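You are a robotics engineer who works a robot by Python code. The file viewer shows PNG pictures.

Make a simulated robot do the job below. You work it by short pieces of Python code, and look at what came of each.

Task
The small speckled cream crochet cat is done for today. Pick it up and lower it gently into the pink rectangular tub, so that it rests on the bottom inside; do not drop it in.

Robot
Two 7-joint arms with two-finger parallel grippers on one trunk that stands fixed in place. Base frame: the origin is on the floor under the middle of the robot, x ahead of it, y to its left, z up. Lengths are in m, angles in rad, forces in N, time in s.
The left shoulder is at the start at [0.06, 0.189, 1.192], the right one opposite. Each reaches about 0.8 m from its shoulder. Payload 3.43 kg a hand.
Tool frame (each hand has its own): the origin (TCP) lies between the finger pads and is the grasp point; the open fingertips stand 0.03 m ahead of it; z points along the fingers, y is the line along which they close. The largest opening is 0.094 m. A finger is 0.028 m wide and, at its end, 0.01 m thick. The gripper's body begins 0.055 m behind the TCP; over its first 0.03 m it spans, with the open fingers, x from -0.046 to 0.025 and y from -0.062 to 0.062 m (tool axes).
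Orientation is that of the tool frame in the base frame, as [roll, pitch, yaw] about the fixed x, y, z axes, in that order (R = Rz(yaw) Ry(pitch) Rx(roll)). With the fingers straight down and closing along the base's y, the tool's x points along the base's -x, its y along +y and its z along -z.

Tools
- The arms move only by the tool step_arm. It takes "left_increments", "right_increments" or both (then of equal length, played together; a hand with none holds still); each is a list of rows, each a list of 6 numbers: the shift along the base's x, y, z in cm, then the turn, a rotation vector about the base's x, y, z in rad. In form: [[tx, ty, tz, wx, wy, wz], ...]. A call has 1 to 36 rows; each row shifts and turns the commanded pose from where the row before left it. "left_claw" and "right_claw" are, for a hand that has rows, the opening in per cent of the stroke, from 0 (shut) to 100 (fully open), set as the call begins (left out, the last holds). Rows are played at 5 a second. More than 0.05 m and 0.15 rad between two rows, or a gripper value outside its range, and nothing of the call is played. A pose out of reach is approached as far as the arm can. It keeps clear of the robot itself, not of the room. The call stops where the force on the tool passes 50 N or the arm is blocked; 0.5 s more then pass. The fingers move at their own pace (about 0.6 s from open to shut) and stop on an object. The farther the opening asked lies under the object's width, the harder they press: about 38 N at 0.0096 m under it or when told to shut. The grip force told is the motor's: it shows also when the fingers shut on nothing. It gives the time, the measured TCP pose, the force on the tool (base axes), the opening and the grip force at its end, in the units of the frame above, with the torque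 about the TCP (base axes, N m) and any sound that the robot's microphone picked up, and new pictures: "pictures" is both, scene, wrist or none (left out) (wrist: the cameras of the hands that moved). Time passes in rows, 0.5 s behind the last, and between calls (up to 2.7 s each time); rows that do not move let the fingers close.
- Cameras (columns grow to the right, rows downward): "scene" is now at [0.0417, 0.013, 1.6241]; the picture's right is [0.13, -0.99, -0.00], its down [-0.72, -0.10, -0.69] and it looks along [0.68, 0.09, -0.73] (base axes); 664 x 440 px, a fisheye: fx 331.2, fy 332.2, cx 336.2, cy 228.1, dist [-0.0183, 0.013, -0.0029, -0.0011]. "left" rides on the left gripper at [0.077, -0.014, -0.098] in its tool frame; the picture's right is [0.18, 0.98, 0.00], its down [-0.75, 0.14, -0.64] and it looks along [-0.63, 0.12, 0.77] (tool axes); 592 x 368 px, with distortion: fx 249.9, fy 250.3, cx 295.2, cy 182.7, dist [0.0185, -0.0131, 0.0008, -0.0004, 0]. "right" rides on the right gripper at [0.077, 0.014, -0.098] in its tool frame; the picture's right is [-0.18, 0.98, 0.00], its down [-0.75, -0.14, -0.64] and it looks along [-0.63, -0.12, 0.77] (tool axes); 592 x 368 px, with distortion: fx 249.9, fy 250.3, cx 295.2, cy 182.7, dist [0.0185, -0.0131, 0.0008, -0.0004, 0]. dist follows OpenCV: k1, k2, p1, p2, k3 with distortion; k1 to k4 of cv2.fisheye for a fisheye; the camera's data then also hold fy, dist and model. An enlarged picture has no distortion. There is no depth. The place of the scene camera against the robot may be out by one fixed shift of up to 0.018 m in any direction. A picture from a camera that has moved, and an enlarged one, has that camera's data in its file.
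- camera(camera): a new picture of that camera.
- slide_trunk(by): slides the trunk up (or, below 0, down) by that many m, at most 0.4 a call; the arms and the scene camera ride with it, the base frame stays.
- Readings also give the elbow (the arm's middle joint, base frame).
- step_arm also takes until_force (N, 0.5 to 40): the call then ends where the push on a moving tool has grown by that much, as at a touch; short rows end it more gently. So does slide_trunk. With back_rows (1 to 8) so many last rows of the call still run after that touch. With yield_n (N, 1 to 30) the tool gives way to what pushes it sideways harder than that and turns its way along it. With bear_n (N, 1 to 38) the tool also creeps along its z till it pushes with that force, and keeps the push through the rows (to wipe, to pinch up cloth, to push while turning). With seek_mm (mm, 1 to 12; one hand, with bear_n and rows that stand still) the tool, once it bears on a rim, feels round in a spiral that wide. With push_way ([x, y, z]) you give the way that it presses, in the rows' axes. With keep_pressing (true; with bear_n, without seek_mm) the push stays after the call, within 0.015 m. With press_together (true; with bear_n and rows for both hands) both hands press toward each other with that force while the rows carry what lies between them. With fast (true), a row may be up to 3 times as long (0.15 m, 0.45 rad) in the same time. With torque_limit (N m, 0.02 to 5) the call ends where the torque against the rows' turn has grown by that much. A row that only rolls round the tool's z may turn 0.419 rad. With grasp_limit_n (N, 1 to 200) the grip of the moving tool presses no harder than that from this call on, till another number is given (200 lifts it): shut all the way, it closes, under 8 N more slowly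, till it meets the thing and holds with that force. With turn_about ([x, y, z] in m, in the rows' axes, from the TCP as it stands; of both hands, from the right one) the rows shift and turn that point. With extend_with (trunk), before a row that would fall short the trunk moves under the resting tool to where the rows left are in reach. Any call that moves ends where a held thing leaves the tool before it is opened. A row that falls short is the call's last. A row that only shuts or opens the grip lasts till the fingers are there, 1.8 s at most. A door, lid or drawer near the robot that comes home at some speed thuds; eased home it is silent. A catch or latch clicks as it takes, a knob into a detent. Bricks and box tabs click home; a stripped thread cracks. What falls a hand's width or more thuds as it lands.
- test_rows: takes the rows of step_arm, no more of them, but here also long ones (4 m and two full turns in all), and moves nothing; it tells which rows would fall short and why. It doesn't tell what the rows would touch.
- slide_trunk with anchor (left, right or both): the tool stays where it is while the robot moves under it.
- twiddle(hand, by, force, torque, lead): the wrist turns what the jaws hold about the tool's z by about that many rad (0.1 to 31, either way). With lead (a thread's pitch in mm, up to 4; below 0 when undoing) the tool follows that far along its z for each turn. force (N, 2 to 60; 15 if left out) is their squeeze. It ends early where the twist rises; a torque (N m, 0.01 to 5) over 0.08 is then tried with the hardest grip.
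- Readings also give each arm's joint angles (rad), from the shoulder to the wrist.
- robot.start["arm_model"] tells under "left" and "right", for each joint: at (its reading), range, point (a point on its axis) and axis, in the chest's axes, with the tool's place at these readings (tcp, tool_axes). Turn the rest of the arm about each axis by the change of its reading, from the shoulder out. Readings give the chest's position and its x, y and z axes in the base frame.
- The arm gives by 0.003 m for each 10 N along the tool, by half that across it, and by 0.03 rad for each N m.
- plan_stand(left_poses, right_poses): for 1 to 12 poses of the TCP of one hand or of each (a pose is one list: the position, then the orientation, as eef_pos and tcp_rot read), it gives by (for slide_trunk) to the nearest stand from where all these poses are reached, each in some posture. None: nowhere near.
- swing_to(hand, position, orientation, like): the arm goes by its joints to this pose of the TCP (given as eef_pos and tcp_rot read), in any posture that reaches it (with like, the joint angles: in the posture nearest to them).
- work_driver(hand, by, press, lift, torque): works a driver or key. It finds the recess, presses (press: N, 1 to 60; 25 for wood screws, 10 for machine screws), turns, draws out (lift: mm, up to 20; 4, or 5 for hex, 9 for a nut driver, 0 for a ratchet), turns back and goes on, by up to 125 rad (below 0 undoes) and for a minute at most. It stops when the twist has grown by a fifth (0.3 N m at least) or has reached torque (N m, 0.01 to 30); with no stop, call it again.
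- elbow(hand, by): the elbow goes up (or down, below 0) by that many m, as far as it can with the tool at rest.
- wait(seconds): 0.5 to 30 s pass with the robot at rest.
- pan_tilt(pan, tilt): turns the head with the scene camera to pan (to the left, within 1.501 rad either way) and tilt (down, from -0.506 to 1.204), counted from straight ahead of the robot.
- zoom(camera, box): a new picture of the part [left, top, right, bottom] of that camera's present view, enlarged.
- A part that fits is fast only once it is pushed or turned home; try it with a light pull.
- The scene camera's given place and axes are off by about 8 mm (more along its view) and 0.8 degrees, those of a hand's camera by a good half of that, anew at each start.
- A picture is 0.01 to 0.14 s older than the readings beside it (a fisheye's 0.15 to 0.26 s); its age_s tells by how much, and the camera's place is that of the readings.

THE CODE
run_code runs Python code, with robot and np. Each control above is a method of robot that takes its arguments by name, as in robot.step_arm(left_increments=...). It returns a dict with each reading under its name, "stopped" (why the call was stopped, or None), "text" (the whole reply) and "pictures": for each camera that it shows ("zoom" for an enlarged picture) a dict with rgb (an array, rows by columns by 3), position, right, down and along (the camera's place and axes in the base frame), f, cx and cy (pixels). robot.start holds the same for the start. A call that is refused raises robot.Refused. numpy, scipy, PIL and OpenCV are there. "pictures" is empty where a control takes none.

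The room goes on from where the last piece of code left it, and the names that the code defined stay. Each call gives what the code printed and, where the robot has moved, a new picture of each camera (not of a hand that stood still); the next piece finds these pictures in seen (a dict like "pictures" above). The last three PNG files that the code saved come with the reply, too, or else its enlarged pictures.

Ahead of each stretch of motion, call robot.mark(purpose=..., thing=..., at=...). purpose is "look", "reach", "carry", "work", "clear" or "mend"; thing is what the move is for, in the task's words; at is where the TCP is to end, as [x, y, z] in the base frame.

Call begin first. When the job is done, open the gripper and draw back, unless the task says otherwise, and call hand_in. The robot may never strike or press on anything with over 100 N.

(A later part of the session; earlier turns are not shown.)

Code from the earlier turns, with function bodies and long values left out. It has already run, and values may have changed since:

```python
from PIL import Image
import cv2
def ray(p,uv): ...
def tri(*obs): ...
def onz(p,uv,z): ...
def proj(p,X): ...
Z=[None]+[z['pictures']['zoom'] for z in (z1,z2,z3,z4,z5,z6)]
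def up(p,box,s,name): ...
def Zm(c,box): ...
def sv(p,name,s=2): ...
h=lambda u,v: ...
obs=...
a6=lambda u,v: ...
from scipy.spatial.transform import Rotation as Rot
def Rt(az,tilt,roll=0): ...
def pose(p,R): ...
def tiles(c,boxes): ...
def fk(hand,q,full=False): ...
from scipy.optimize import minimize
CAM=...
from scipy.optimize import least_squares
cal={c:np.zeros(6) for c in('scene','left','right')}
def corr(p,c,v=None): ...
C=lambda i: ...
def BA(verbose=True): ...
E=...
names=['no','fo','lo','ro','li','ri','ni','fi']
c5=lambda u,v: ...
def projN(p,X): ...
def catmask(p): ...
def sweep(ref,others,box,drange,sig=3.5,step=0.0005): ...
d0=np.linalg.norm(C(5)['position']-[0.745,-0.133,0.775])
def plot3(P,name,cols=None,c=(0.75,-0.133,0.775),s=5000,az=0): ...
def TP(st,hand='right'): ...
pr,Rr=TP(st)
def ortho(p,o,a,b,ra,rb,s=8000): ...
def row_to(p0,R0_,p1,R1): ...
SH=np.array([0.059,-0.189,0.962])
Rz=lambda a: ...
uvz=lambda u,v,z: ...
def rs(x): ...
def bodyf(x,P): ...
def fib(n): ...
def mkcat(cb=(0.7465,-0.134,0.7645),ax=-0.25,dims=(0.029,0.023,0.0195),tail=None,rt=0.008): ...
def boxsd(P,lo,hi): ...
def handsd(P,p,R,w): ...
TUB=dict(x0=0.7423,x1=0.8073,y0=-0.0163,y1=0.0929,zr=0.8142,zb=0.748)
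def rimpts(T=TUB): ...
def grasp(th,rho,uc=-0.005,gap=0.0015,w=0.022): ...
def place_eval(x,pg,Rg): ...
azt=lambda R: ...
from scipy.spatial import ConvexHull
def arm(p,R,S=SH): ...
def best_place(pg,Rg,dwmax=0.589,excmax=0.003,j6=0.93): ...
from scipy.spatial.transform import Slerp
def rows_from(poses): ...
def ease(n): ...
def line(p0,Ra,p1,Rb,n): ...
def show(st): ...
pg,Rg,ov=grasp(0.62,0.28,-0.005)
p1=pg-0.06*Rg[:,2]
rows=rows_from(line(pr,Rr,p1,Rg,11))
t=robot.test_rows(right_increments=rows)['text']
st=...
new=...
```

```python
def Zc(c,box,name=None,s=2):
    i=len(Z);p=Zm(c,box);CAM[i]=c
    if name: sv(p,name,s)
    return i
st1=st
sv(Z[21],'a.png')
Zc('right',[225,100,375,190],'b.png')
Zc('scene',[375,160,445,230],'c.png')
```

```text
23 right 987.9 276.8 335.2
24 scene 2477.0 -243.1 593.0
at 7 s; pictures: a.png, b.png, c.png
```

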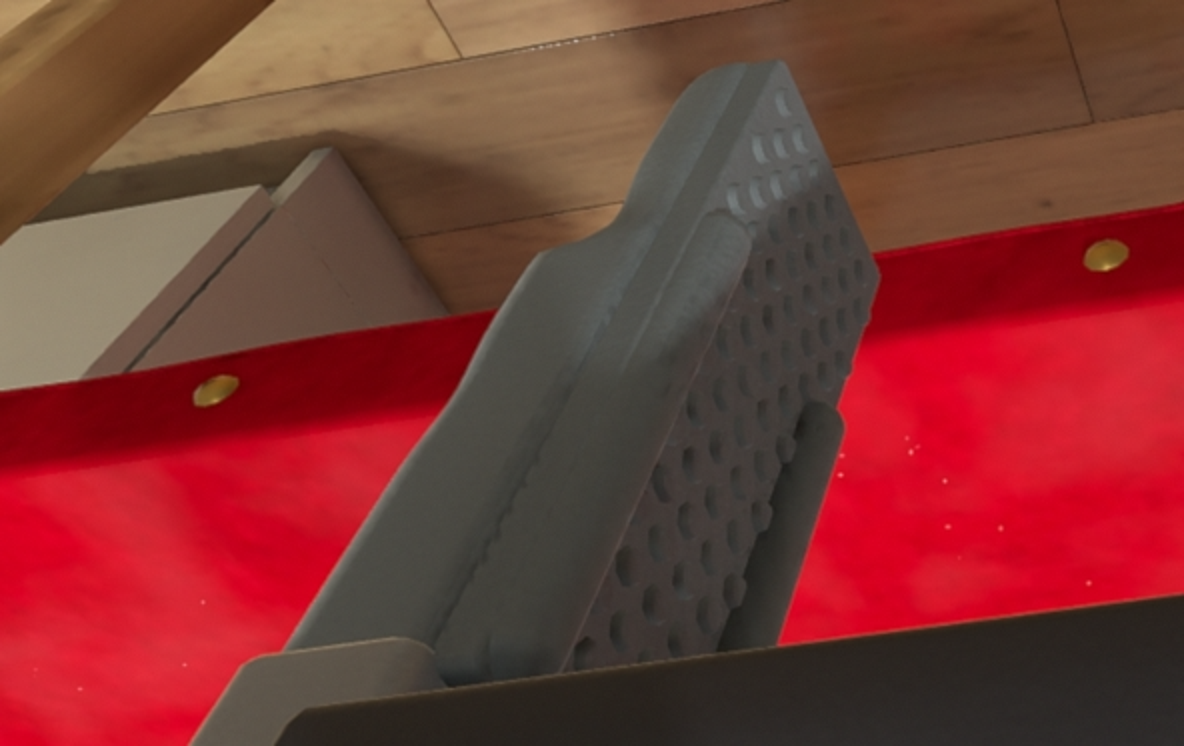

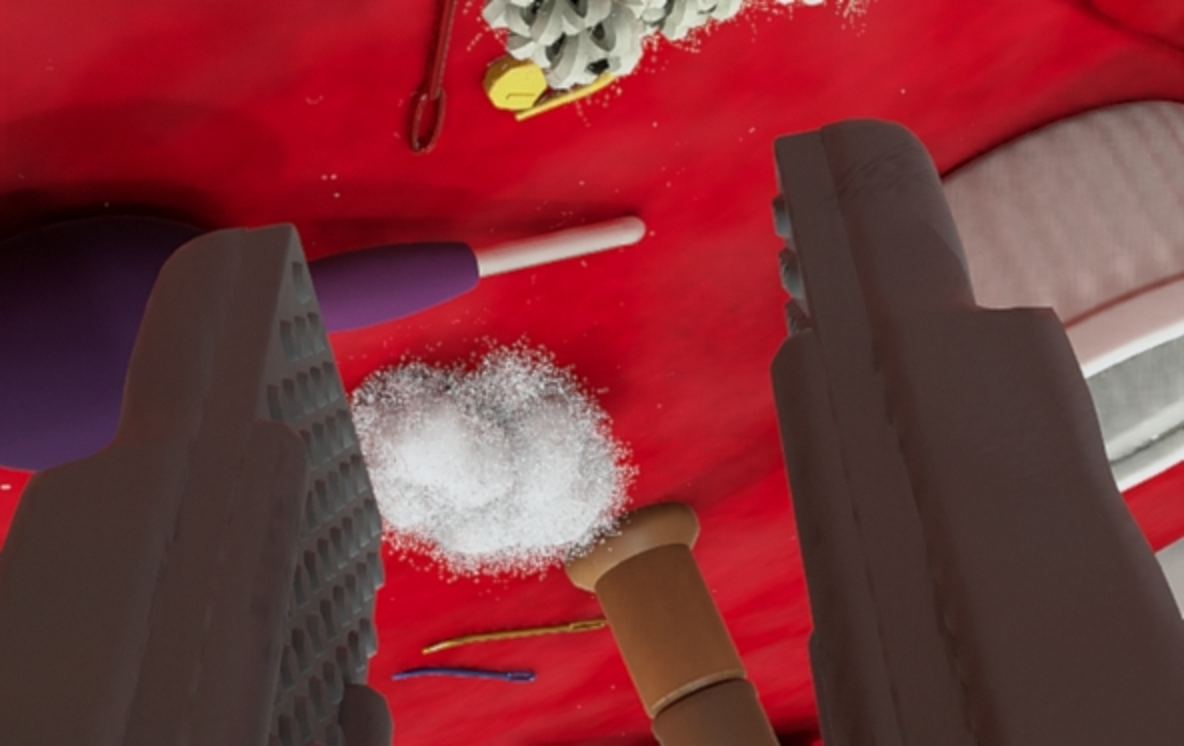

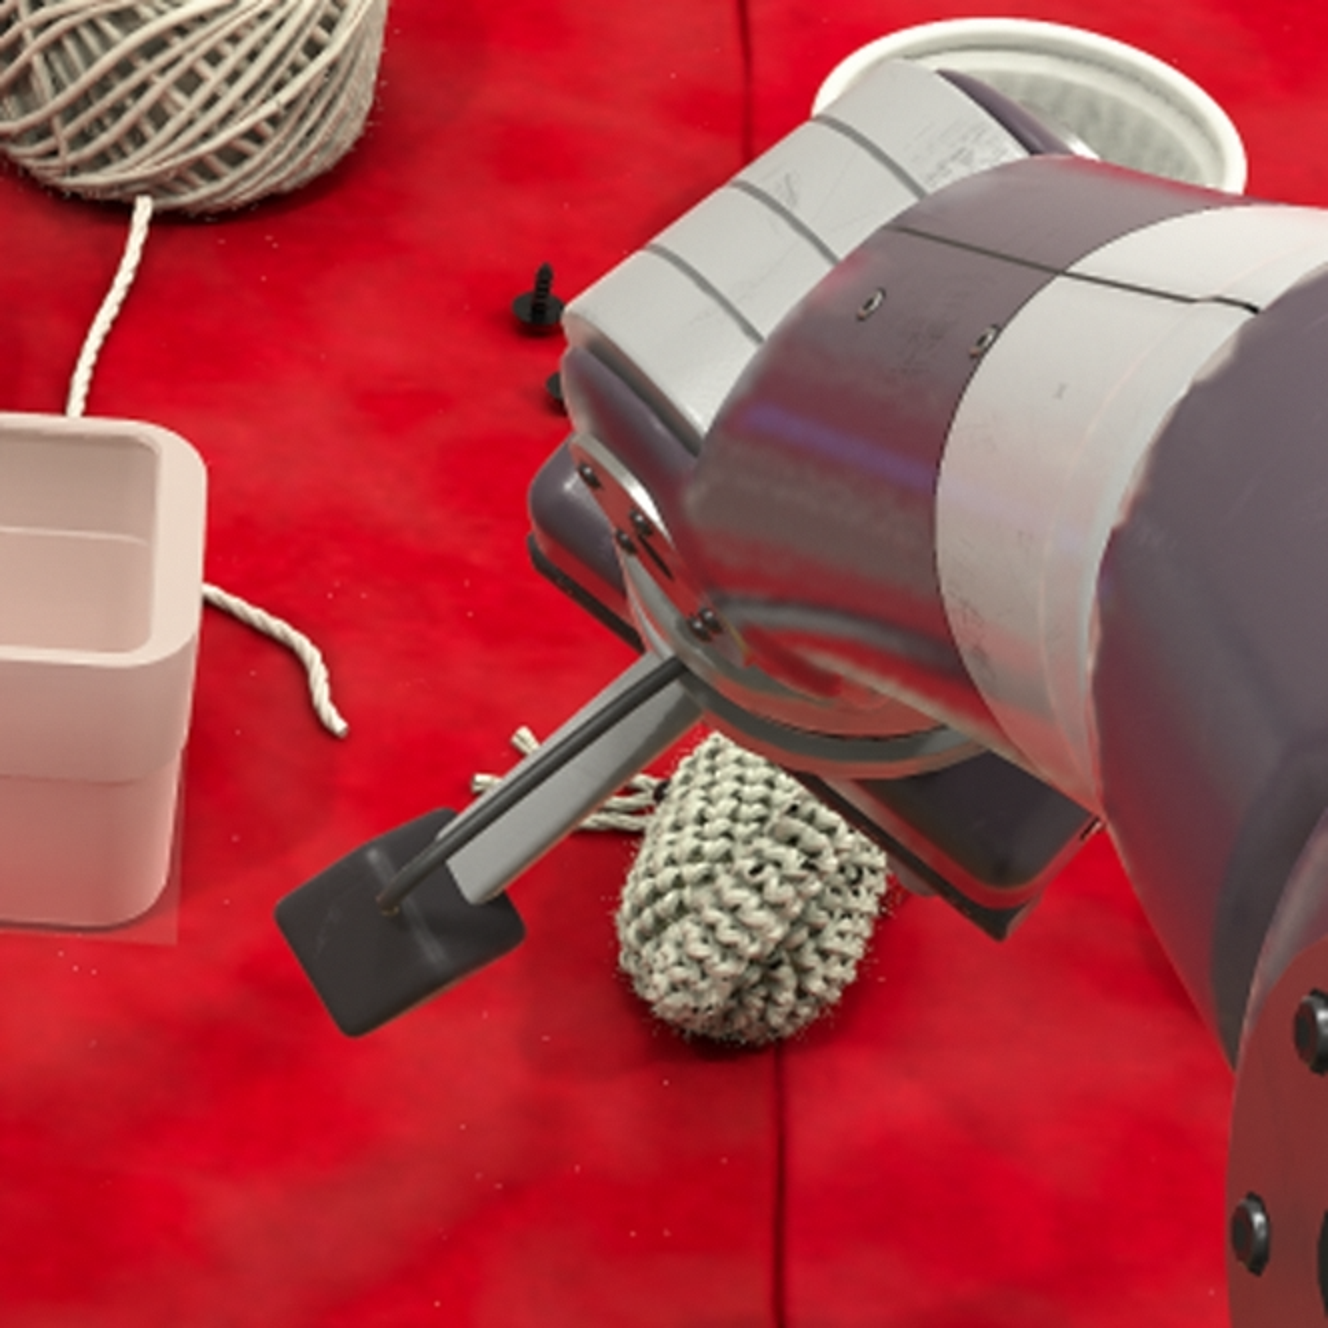

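```python
pa,Ra=TP(st1)
dl=0.0008
fixed=[(20,h(251,86),pr+Rr@[0.014,0.0469+dl,0.03]),(20,h(245,315),pr+Rr@[-0.014,0.0469+dl,0.03]),(21,h(783,60),pr+Rr@[0.014,-0.0469-dl,0.03]),(21,h(880,272),pr+Rr@[-0.014,-0.0469-dl,0.03]),
(23,h(775,138),pa+Ra@[0.014,0.01675+dl,0.03]),(23,h(293,223),pa+Ra@[0.014,-0.01675-dl,0.03])]
for i,uv,X in fixed: print(i,np.array(uv)*2,(proj(C(i),X)*2).round())
def BA(verbose=True):
    keys=list(obs);cs=list(cal)
    x0=np.concatenate([cal[c] for c in cs]+[tri(*[(C(i),uv) for i,uv in obs[k]])[0] for k in keys])
    def res(x):
        cc={i:corr(Z[i],c,x[6*cs.index(c):6*cs.index(c)+6]) for i,c in CAM.items()}
        out=[]
        for j,k in enumerate(keys):
            X=x[18+3*j:21+3*j]
            for i,uv in obs[k]: out+=list((proj(cc[i],X)-uv)/Z[i]['f']/(0.0012 if i<20 else 0.003))
        for i,uv,X in fixed: out+=list((proj(cc[i],X)-uv)/Z[i]['f']/0.004)
        for j,c in enumerate(cs):
            s=1 if c=='scene' else 0.5
            out+=list(x[6*j:6*j+3]/(0.007*s))+list(x[6*j+3:6*j+6]/(0.012*s))
        return np.array(out)
    s=least_squares(res,x0,loss='soft_l1',f_scale=2)
    for j,c in enumerate(cs): cal[c]=s.x[6*j:6*j+6];print(c,cal[c].round(4))
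    for k in (keys if verbose is True else verbose): print(k,tri(*[(C(i),uv) for i,uv in obs[k]]))
BA(['speck','speck4','matL','matR','needle','sp1','sp2','sp4'])
for i,uv,X in fixed: print(i,np.array(uv)*2,(proj(C(i),X)*2).round())
X,sc,m,col=sweep(5,[3,14],(170,55,340,305),(d0-0.05,d0+0.05))
ok=m&(sc>0.55);PC=X[ok];PCc=col[ok]
plot3(PC,'a.png',az=-0.8)
im=np.array(Image.fromarray(Z[22]['rgb']).resize((1184,746),Image.BICUBIC));im2=im.copy()//3
u,v=projN(C(22),PC)
for i in np.argsort(-np.linalg.norm(PC-C(22)['position'],axis=1)):
    cv2.circle(im2,(int(u[i]*2),int(v[i]*2)),2,tuple(int(c) for c in PCc[i]),-1)
Image.fromarray(np.hstack([im[:600,330:850],im2[:600,330:850]])).save('b.png')
```

```text
20 [251.  86.] [265.  82.]
20 [245. 315.] [259. 323.]
21 [783.  60.] [798.  57.]
21 [880. 272.] [896. 281.]
23 [775. 138.] [788. 121.]
23 [293. 223.] [303. 208.]
scene [ 0.0042 -0.0092 -0.0157  0.0024 -0.0018  0.018 ]
left [ 0.0017 -0.0031 -0.0003 -0.0115  0.002  -0.0058]
right [ 0.      0.0035 -0.0017  0.0082  0.      0.0043]
speck (array([ 0.6013, -0.1479,  0.7476]), [0.0001, 0.0003, 0.0001, 0.0002])
speck4 (array([ 0.6518, -0.1569,  0.7481]), [0.0003, 0.0001, 0.0001, 0.0004])
matL (array([0.7399, 0.1045, 0.7483]), [0.0004, 0.0003, 0.0002])
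matR (array([ 0.7379, -0.0263,  0.7497]), [0.0001, 0.0004, 0.0003, 0.0002])
needle (array([ 0.7981, -0.2079,  0.7503]), [0.0007, 0.0001, 0.0003, 0.0006])
sp1 (array([ 0.7191, -0.1278,  0.797 ]), [0.0001, 0.0003, 0.0004, 0.0003, 0.0002])
sp2 (array([ 0.7196, -0.1368,  0.7986]), [0.0002, 0.0006, 0.0002, 0.0004])
sp4 (array([ 0.7319, -0.1343,  0.8013]), [0.0004, 0.0003, 0.0002, 0.0004, 0.0002])
20 [251.  86.] [250.  86.]
20 [245. 315.] [245. 325.]
21 [783.  60.] [789.  60.]
21 [880. 272.] [888. 282.]
23 [775. 138.] [770. 126.]
23 [293. 223.] [288. 212.]
at 7 s; pictures: a.png, b.png
```

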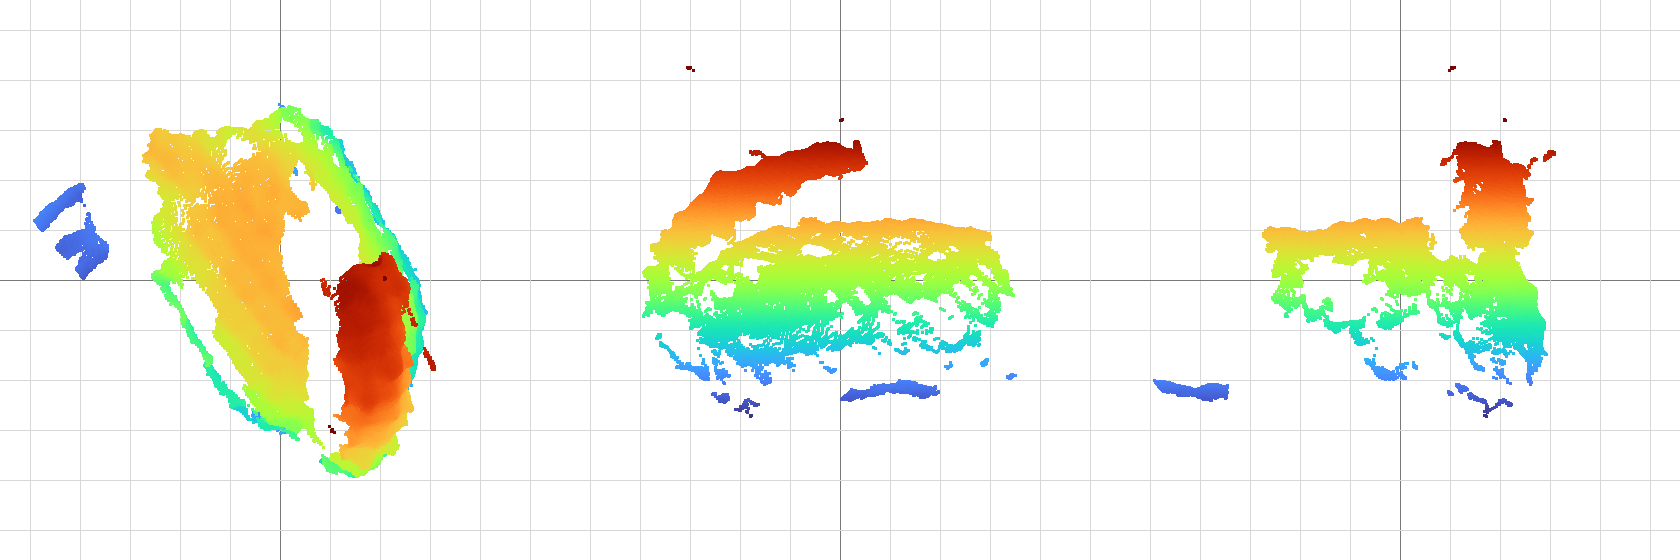

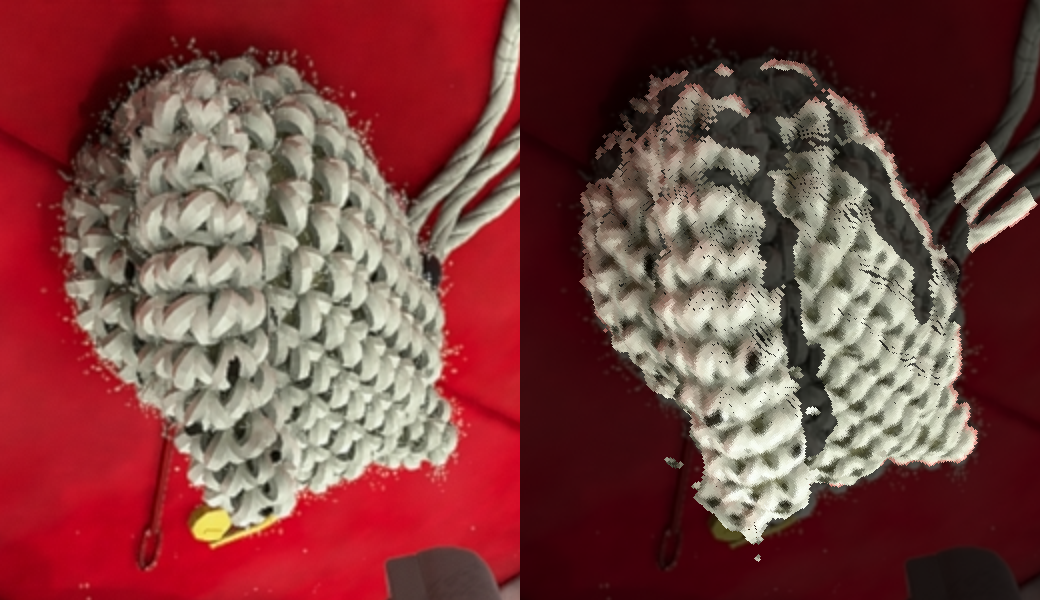

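```python
TZ=0.748
def fit_tub():
    def rs(x):
        out=[]
        for i,uv,e in E:
            o,d=ray(C(i),uv);P=o+d*(x[0]-o[2])/d[2]-[0.777,0.039,0]
            u=P[0]*np.cos(x[1])+P[1]*np.sin(x[1]);v=-P[0]*np.sin(x[1])+P[1]*np.cos(x[1])
            out.append((u if e[0] in 'nf' else v)-x[2+names.index(e)])
        return np.array(out)*1000
    s=least_squares(rs,[0.81,0]+[0]*8);d=dict(zip(names,s.x[2:]));print(s.x.round(4),np.abs(s.fun).max())
    TUB.update(x0=0.777+d['ni'],x1=0.777+d['fi'],y0=0.039+d['ri'],y1=0.039+d['li'],zr=s.x[0],zb=TZ+0.003);print(TUB)
fit_tub();RIM=rimpts(TUB)
cat=mkcat(cb=(0.7465,-0.1335,0.7675),tail=np.array([uvz(*t) for t in [(-0.0315,-0.015,0.773),(-0.0265,-0.0175,0.783),(-0.0205,-0.018,0.789),(-0.012,-0.018,0.792),(-0.002,-0.0175,0.7945)]]),rt=0.0077)
cat['full']=cat['all'];cat['all']=cat['full'][ConvexHull(cat['full']).vertices]
for uc in (-0.006,-0.010,-0.014):
  for rho in (0.28,0.36):
   for th in (0.5,0.62):
    pg,Rg,ov=grasp(th,rho,uc,gap=0.001,w=0.033);x,e=best_place(pg,Rg,excmax=0.003)
    print(uc,rho,th,'ov',round(ov,4),azt(Rg),np.round(arm(pg,Rg),3),'->',azt(e['R']),np.round(arm(e['p'],e['R']),3),x.round(3),'wall',(e['wall']*1000).round(1),'rim %.1f exc %.1f'%(e['rim']*1000,e['exc']*1000))
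def plot_tool(P,cols,p,R,w,name,s=6000):
    q=(P-p)@R;W=600;img=np.full((W,3*W,3),255,np.uint8)
    views=[(1,2,0,0.045),(0,2,1,0.045),(1,0,2,0.0)]
    for j,(a,b,o,off) in enumerate(views):
        f=lambda A,B:(int(j*W+W/2+A*s),int(W/2+(B-off)*s))
        for i in np.argsort(q[:,o]*(1 if j==0 else -1)):
            if abs(q[i,a])<0.049: cv2.circle(img,f(q[i,a],q[i,b]),1,tuple(int(c) for c in cols[i]),-1)
        for sg in(1,-1):
            lo=np.array([-0.014,sg*w/2,-0.01]);hi=np.array([0.014,sg*(w/2+0.01),0.03])
            cv2.rectangle(img,f(lo[a],lo[b]),f(hi[a],hi[b]),(0,0,255),1)
    Image.fromarray(img).save(name)
pg,Rg,ov=grasp(0.58,0.32,-0.011,gap=0.001,w=0.033);print(pg,ov)
plot_tool(np.vstack([PC,cat['full']]),np.vstack([PCc,np.tile([255,0,0],(len(cat['full']),1))]),pg,Rg,0.0155,'a.png')
```

```text
[ 0.818  -0.0065 -0.0383  0.0347  0.0639 -0.0639  0.0545 -0.0548 -0.035
  0.0302] 0.7876743481432108
{'x0': np.float64(0.7420331154312644), 'x1': np.float64(0.8071657603362788), 'y0': np.float64(-0.015788285928212138), 'y1': np.float64(0.09346185422904013), 'zr': np.float64(0.8180353478276984), 'zb': 0.751}
-0.006 0.28 0.5 ov 0.0082 (-0.25, 0.57) [0.568 0.654] -> (0.83, 1.05) [0.573 0.603] [ 0.774  0.035  2.084  0.159 -0.988] wall [ 7.9  8.5 12.9 12.9] rim 7.9 exc 3.0
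-0.006 0.28 0.62 ov 0.0082 (-0.34, 0.68) [0.553 0.539] -> (0.92, 1.1) [0.58  0.724] [ 0.773  0.036  2.071  0.135 -0.959] wall [ 7.5  9.5 13.6 12.5] rim 7.2 exc 3.0
-0.006 0.36 0.5 ov 0.009 (-0.13, 0.61) [0.556 0.504] -> (0.85, 1.01) [0.578 0.634] [ 0.773  0.035  2.049  0.131 -1.015] wall [ 8.1  9.7 13.1 13.1] rim 8.1 exc 3.0
-0.006 0.36 0.62 ov 0.009 (-0.24, 0.71) [0.541 0.399] -> (0.96, 1.08) [0.587 0.776] [ 0.772  0.035  2.049  0.123 -0.988] wall [ 7.7 10.2 13.5 12.7] rim 7.7 exc 3.0
-0.01 0.28 0.5 ov 0.0072 (-0.25, 0.57) [0.565 0.639] -> (0.83, 1.03) [0.574 0.609] [ 0.774  0.035  2.08   0.149 -0.97 ] wall [ 8.   8.5 13.  13. ] rim 7.9 exc 3.0
-0.01 0.28 0.62 ov 0.0072 (-0.34, 0.68) [0.551 0.531] -> (0.9, 1.07) [0.58  0.701] [ 0.772  0.036  2.048  0.098 -0.925] wall [ 7.2 10.4 14.4 12.2] rim 7.2 exc 3.0
-0.01 0.36 0.5 ov 0.007 (-0.13, 0.61) [0.552 0.49 ] -> (0.86, 0.99) [0.579 0.648] [ 0.773  0.035  2.048  0.124 -0.996] wall [ 8.1  9.8 13.1 13.1] rim 8.1 exc 3.0
-0.01 0.36 0.62 ov 0.007 (-0.24, 0.71) [0.538 0.392] -> (0.93, 1.05) [0.584 0.742] [ 0.772  0.036  2.016  0.079 -0.956] wall [ 7.3 11.2 14.6 12.3] rim 7.3 exc 3.0
-0.014 0.28 0.5 ov 0.0062 (-0.25, 0.57) [0.562 0.626] -> (0.82, 1.0) [0.575 0.598] [ 0.773  0.035  2.062  0.119 -0.941] wall [ 7.8  9.4 13.4 12.8] rim 7.8 exc 3.0
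-0.014 0.28 0.62 ov 0.0062 (-0.34, 0.68) [0.548 0.523] -> (0.87, 1.04) [0.578 0.666] [ 0.771  0.037  2.011  0.051 -0.887] wall [ 6.7 11.6 15.5 11.7] rim 6.7 exc 3.0
-0.014 0.36 0.5 ov 0.0057 (-0.13, 0.61) [0.549 0.478] -> (0.85, 0.97) [0.579 0.64 ] [ 0.772  0.035  2.027  0.095 -0.972] wall [ 8.1 10.3 13.5 13.1] rim 7.9 exc 3.0
-0.014 0.36 0.62 ov 0.0055 (-0.24, 0.71) [0.535 0.386] -> (0.91, 1.01) [0.582 0.714] [ 0.771  0.037  1.984  0.035 -0.919] wall [ 6.9 12.2 15.6 11.9] rim 6.9 exc 3.0
[ 0.72232132 -0.141901    0.81719402] 0.006499999999999992
at 7 s; pictures: a.png
```

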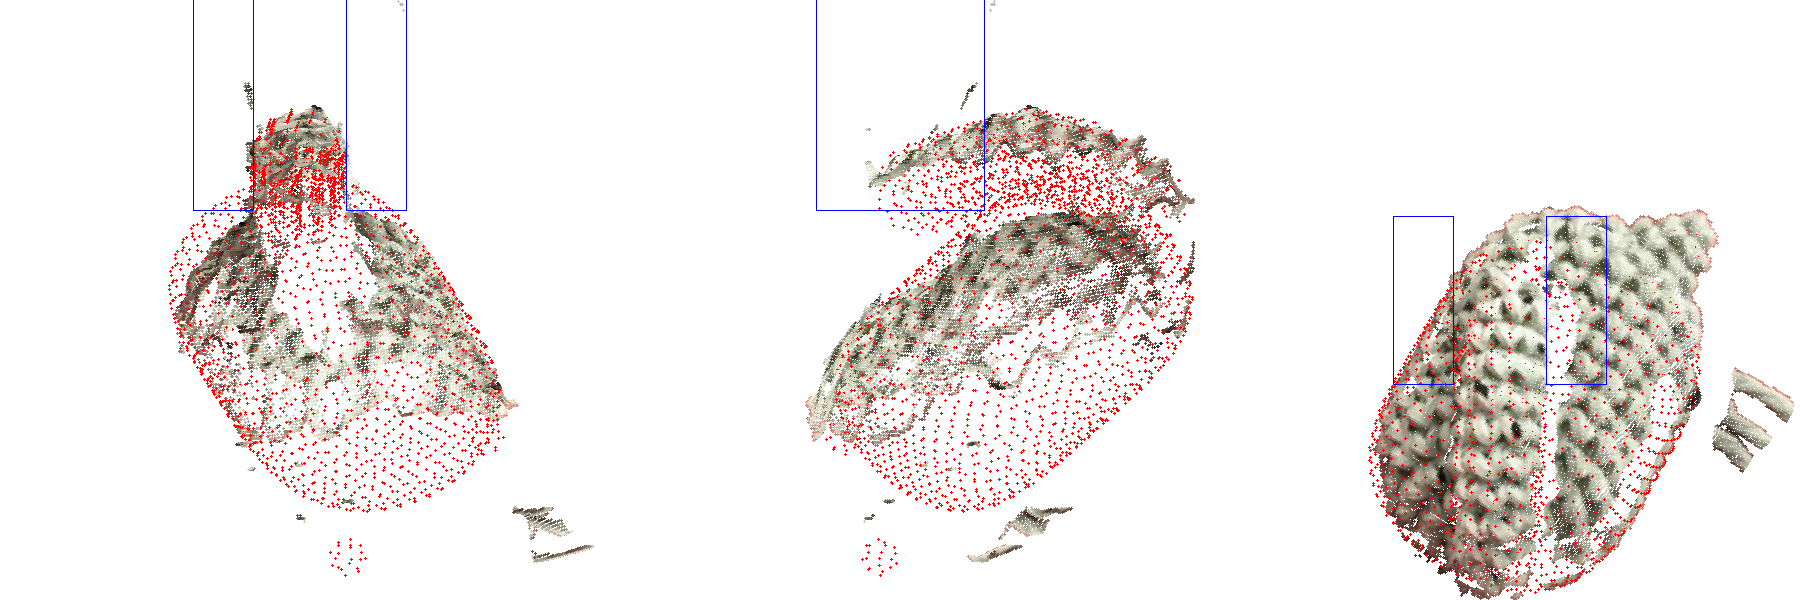

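```python
pg,Rg,ov=grasp(0.49,0.32,-0.0125,gap=0.0005,w=0.033);print(pg,ov,arm(pg,Rg))
rows=rows_from(line(p1,Ra,pg,Rg,10))
t=robot.test_rows(right_increments=rows)['text'];print(t)
if t.startswith('every'):
    robot.mark(purpose='reach',thing='small speckled cream crochet cat',at=list(map(float,pg)))
    st=robot.step_arm(right_increments=rows,until_force=3.0);show(st)
    i=Zc('right',[215,55,375,190],'a.png')
    for k in('sp1','sp2','sp4'): print(k,(proj(C(i),tri(*[(C(j),u) for j,u in obs[k]])[0])*2).round())
```

```text
[ 0.72363523 -0.14282498  0.81685921] 0.006749999999999992 (np.float64(0.5580898555292483), 0.5668688693812266)
every row is in reach
stopped None t 9.5 p [0.7242, -0.1426, 0.8161] rot [2.8, 0.481, 2.293] F [0.2, -0.2, -0.5] T [-0.03, 0.0, 0.02] w 0.0335 g 0.1 q [-0.122, 1.042, 0.101, 0.878, -0.314, 0.583, 1.101] chest [0.0035, 0.0005, 0.9621]
25 right 693.6 296.4 352.9
sp1 [581. 372.]
sp2 [533. 453.]
sp4 [651. 476.]
at 9 s; pictures: scene, right, a.png
```

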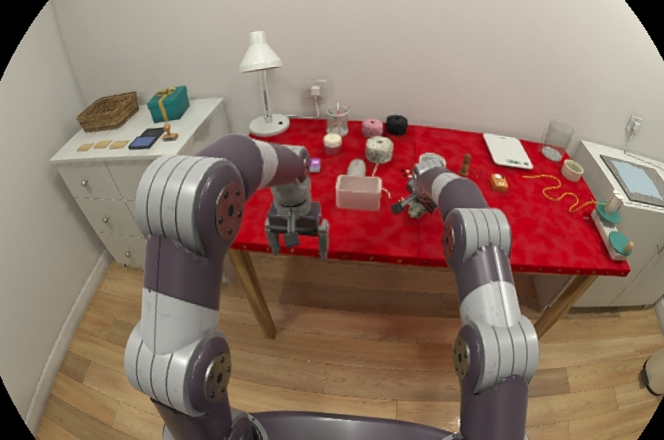

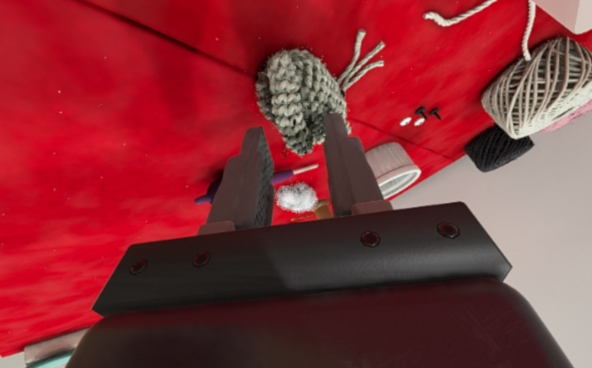

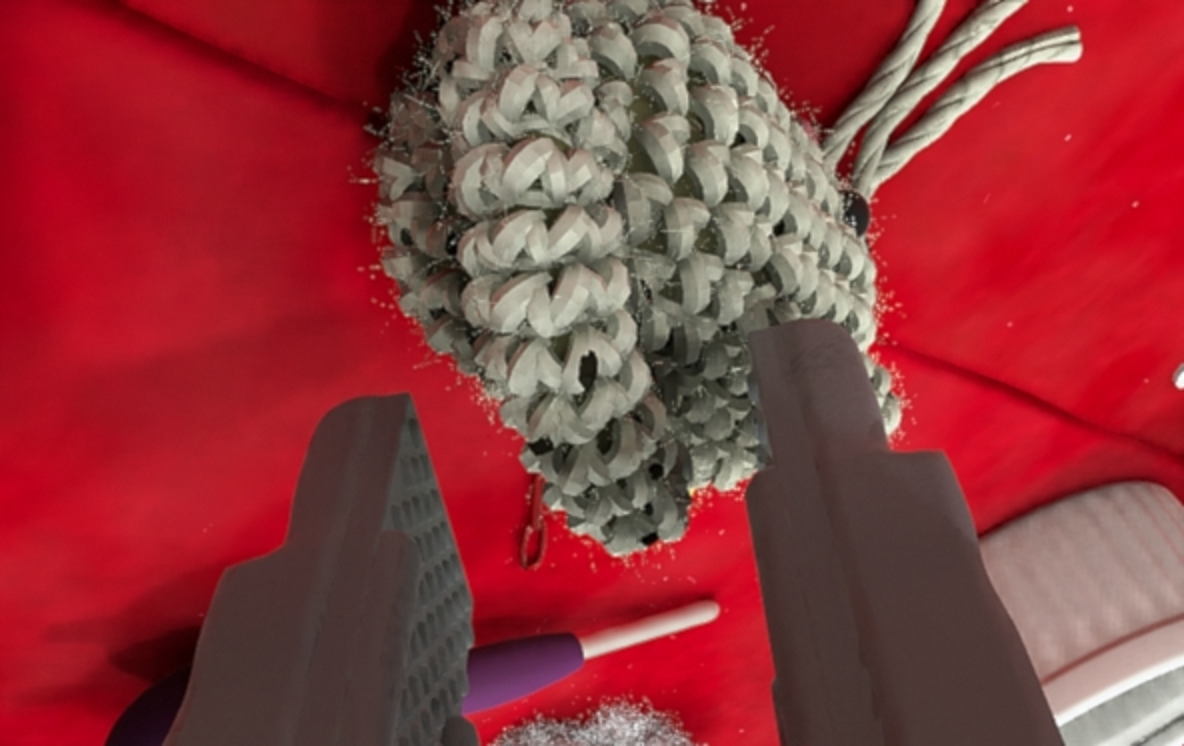

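```python
st2=st
obs['sp1'].append((25,h(588,368)));obs['sp2'].append((25,h(540,446)));obs['sp4'].append((25,h(655,471)))
obs['hookjoint'].append((25,h(580,646)));obs['hookend'].append((25,h(716,610)));obs['needle'].append((25,h(529,568)))
st=robot.step_arm(right_increments=[[0]*6],right_claw=0,grasp_limit_n=15);show(st)
i=Zc('right',[215,40,375,175],'a.png')
```

```text
stopped None t 11.2 p [0.724, -0.1428, 0.8163] rot [2.799, 0.481, 2.293] F [0.5, 0.4, 0.5] T [-0.01, 0.01, 0.04] w 0.0043 g 24.1 q [-0.122, 1.04, 0.103, 0.881, -0.314, 0.578, 1.101] chest [0.0033, 0.0005, 0.9621]
26 right 694.4 296.4 394.6
at 11 s; pictures: scene, right, a.png
```

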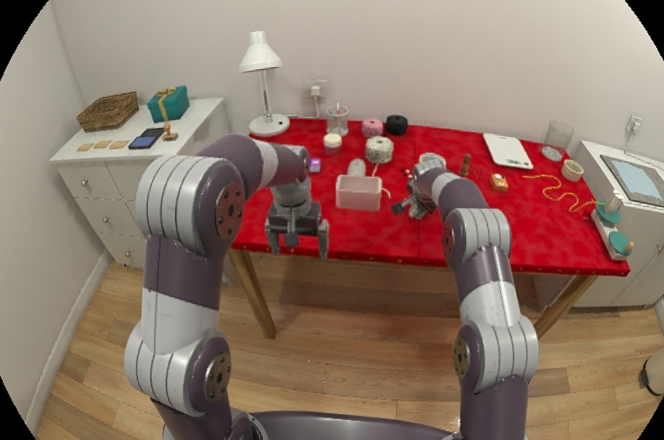

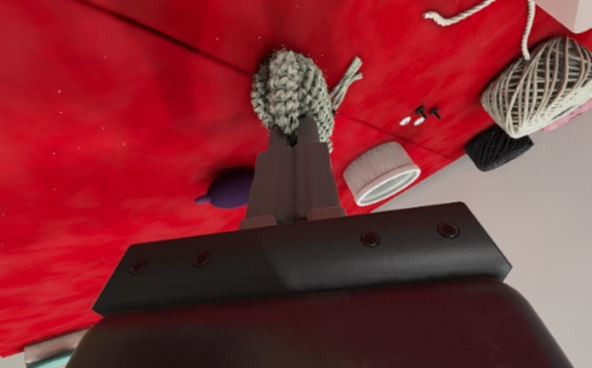

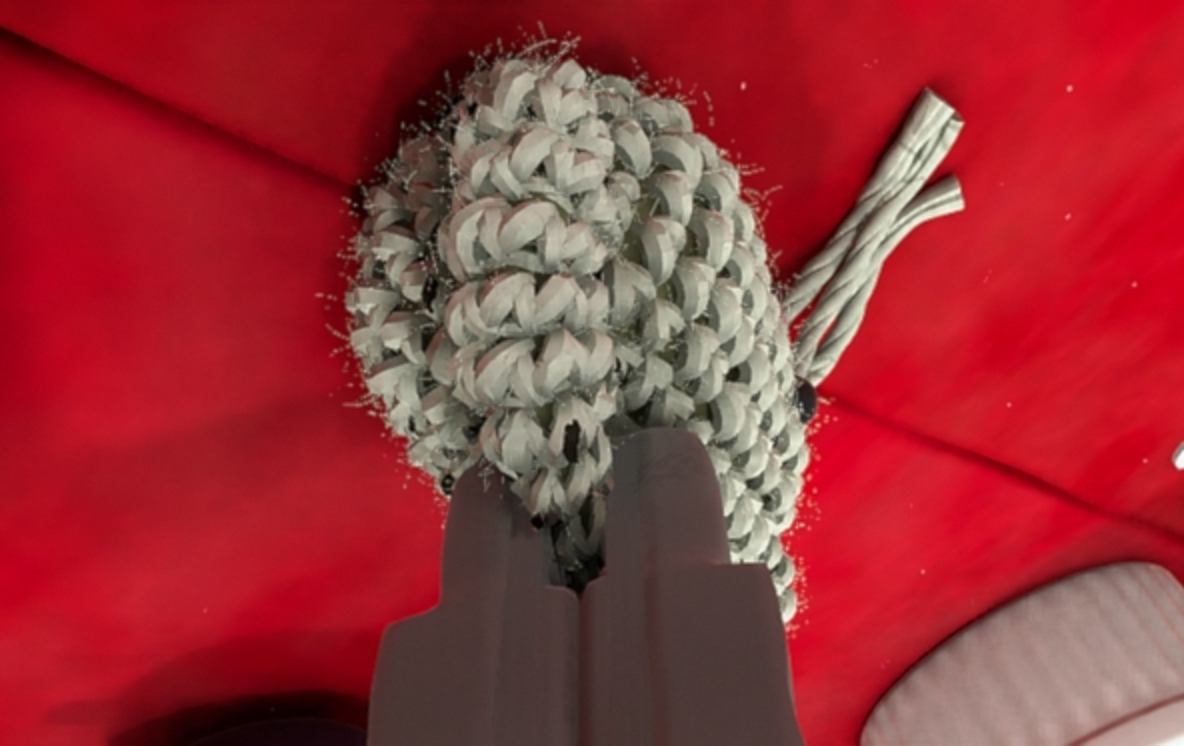

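```python
st3=st
Zc('scene',[388,182,442,236],'a.png')
Zc('left',[0,200,100,280],'b.png')
Zc('right',[255,95,335,160],'c.png')
print(st['text'])
```

```text
27 scene 2477.0 -276.8 480.7
28 left 1165.5 1424.6 -79.1
29 right 1438.7 297.1 503.6
clock: 11.2
left_eef_pos: [0.4791, 0.1456, 0.8865]
left_tcp_rot: [-3.14, -0.001, -3.141]
left_ft_force: [1.1, 0.5, 0.3]
left_mean force: [0.16, 0.18, 0.15]
left_torque: [-0.01, 0.0, -0.01]
left_gripper_width: 0.0939
left_grasp_force: 0.2
left_joint angles: [-0.103, 0.384, 0.218, 1.583, 0.0, 0.956, 0.103]
left_elbow: [0.2389, 0.1734, 1.2222]
right_eef_pos: [0.724, -0.1428, 0.8163]
right_tcp_rot: [2.799, 0.481, 2.293]
right_ft_force: [0.5, 0.4, 0.5]
right_mean force: [0.06, 0.13, 0.14]
right_torque: [-0.01, 0.01, 0.04]
right_gripper_width: 0.0043
right_grasp_force: 24.1
right_joint angles: [-0.122, 1.04, 0.103, 0.881, -0.314, 0.578, 1.101]
right_elbow: [0.355, -0.1536, 1.0777]
right joints allow a turn about the tool's z of: [1.92, -4.014]
trunk travel left (down, up): [-0.534, 0.456]
chest position: [0.0033, 0.0005, 0.9621]
chest axes: [[1.0, 0.0, -0.0024], [0.0, 1.0, -0.0001], [0.0024, 0.0001, 1.0]]
head pan, tilt: [0.133, 0.813]
at 11 s; pictures: a.png, b.png, c.png
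```

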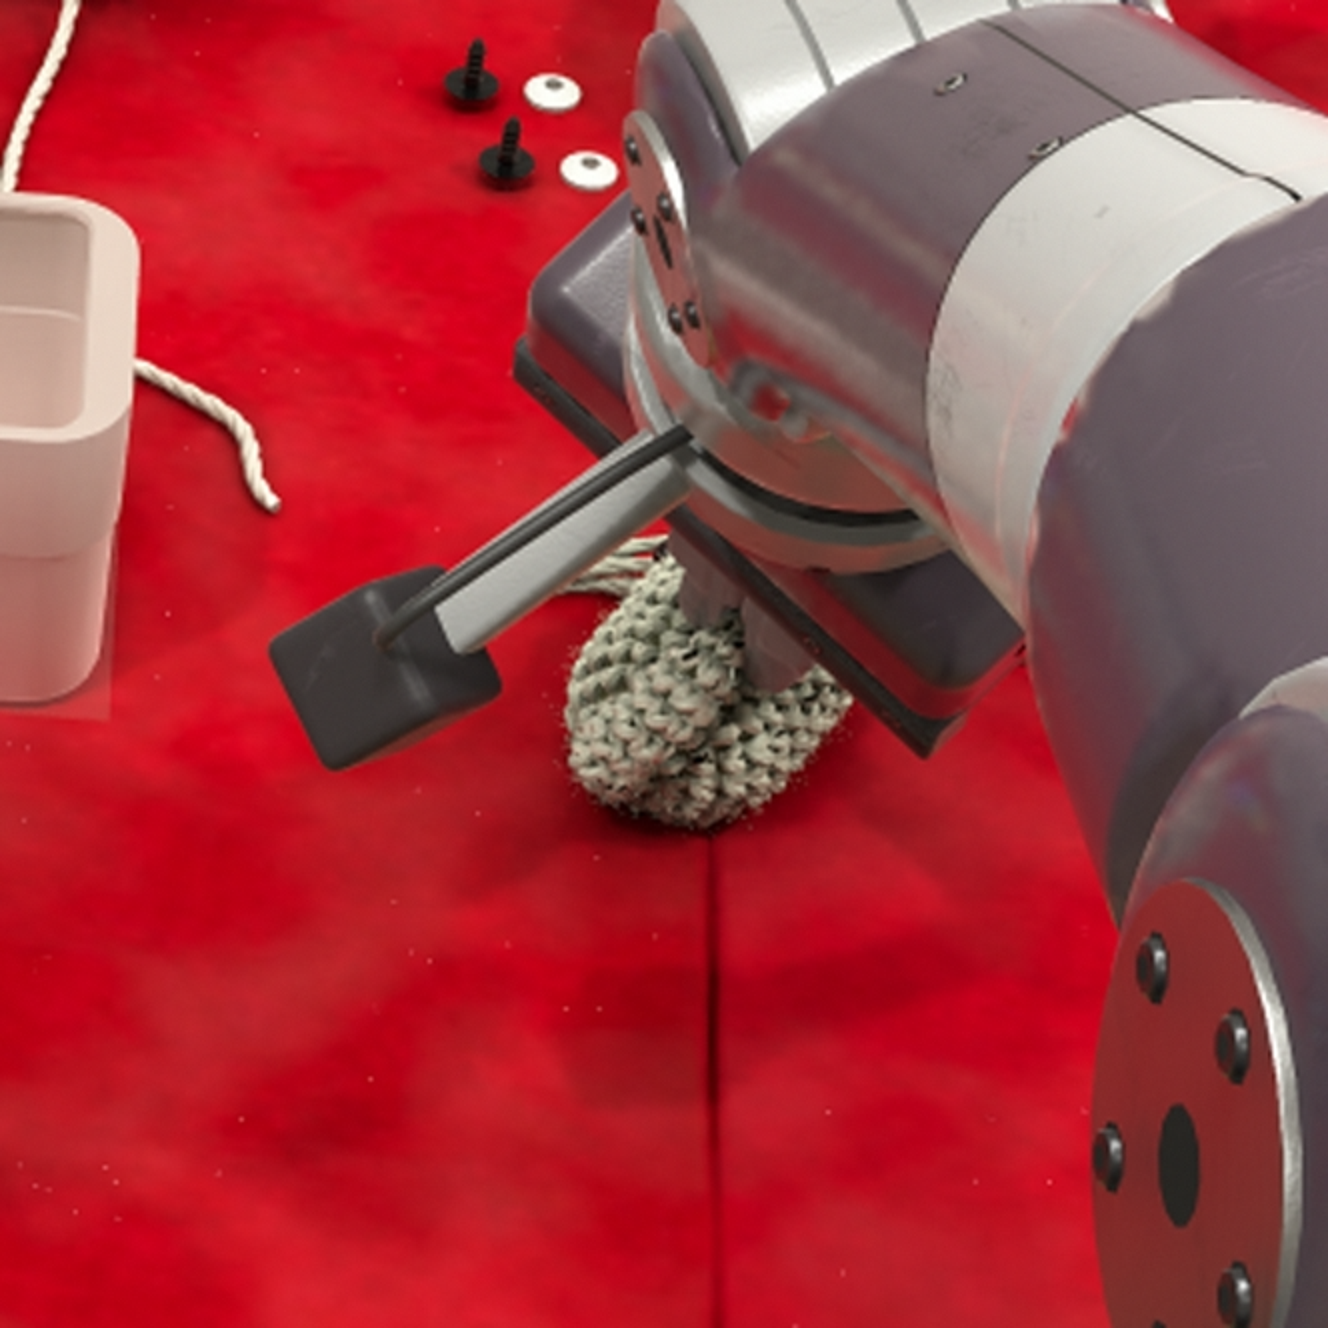

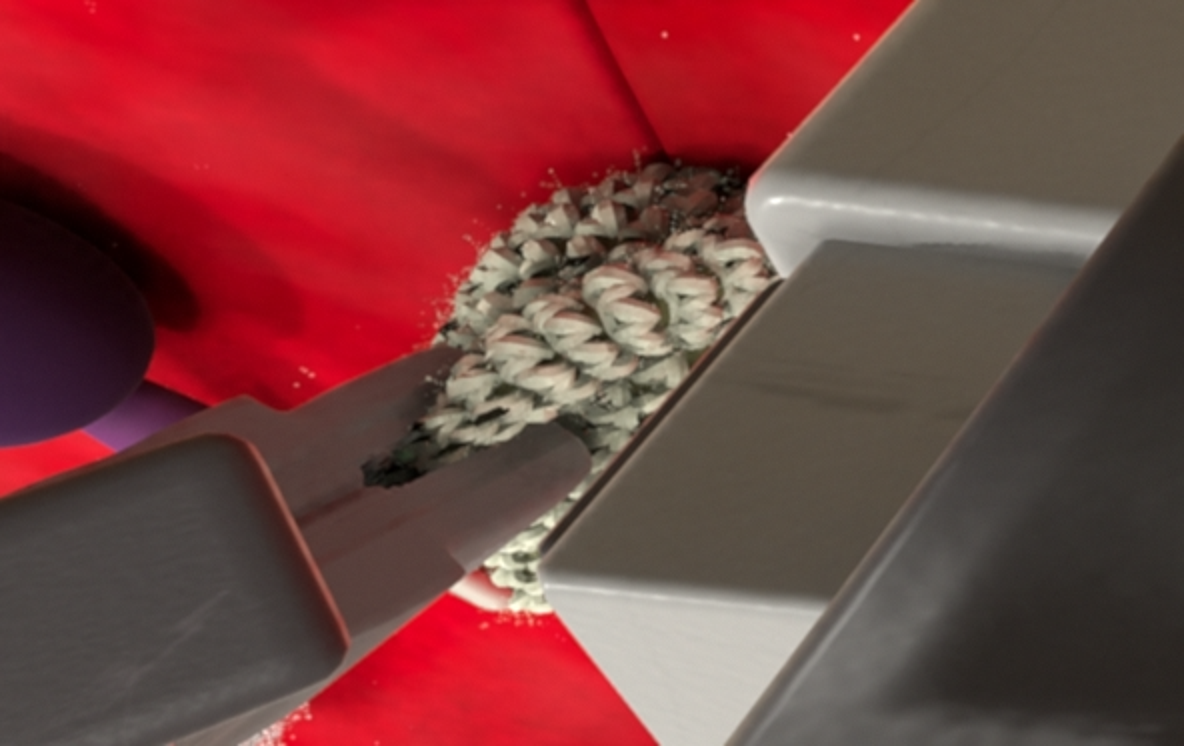

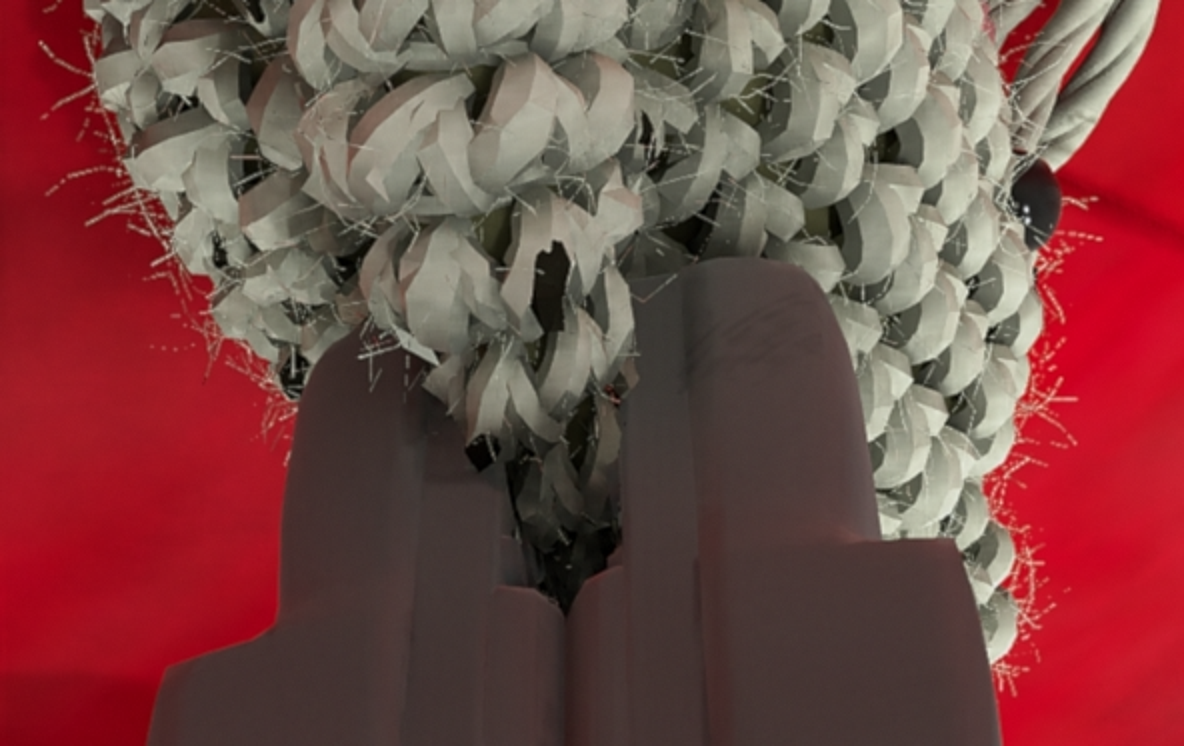

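```python
robot.mark(purpose='carry',thing='small speckled cream crochet cat',at=[0.765,0.005,0.825])
p2=pg+np.array([0,0,0.025])
st=robot.step_arm(right_increments=rows_from(line(pg,Rg,p2,Rg,4)));show(st);st4=st
Zc('scene',[388,178,442,232],'a.png')
Zc('left',[0,205,100,295],'b.png')
Zc('right',[215,35,375,170],'c.png')
```

```text
stopped None t 12.5 p [0.7239, -0.1428, 0.8416] rot [2.8, 0.481, 2.293] F [0.2, -1.6, 0.6] T [-0.05, 0.02, 0.01] w 0.0049 g 18.0 q [-0.122, 1.016, 0.079, 0.873, -0.288, 0.634, 1.072] chest [0.0034, 0.0005, 0.9621]
30 scene 2477.0 -277.4 512.2
31 left 1034.6 1264.6 -90.8
32 right 694.4 296.4 408.4
at 12 s; pictures: scene, right, a.png, b.png, c.png
```

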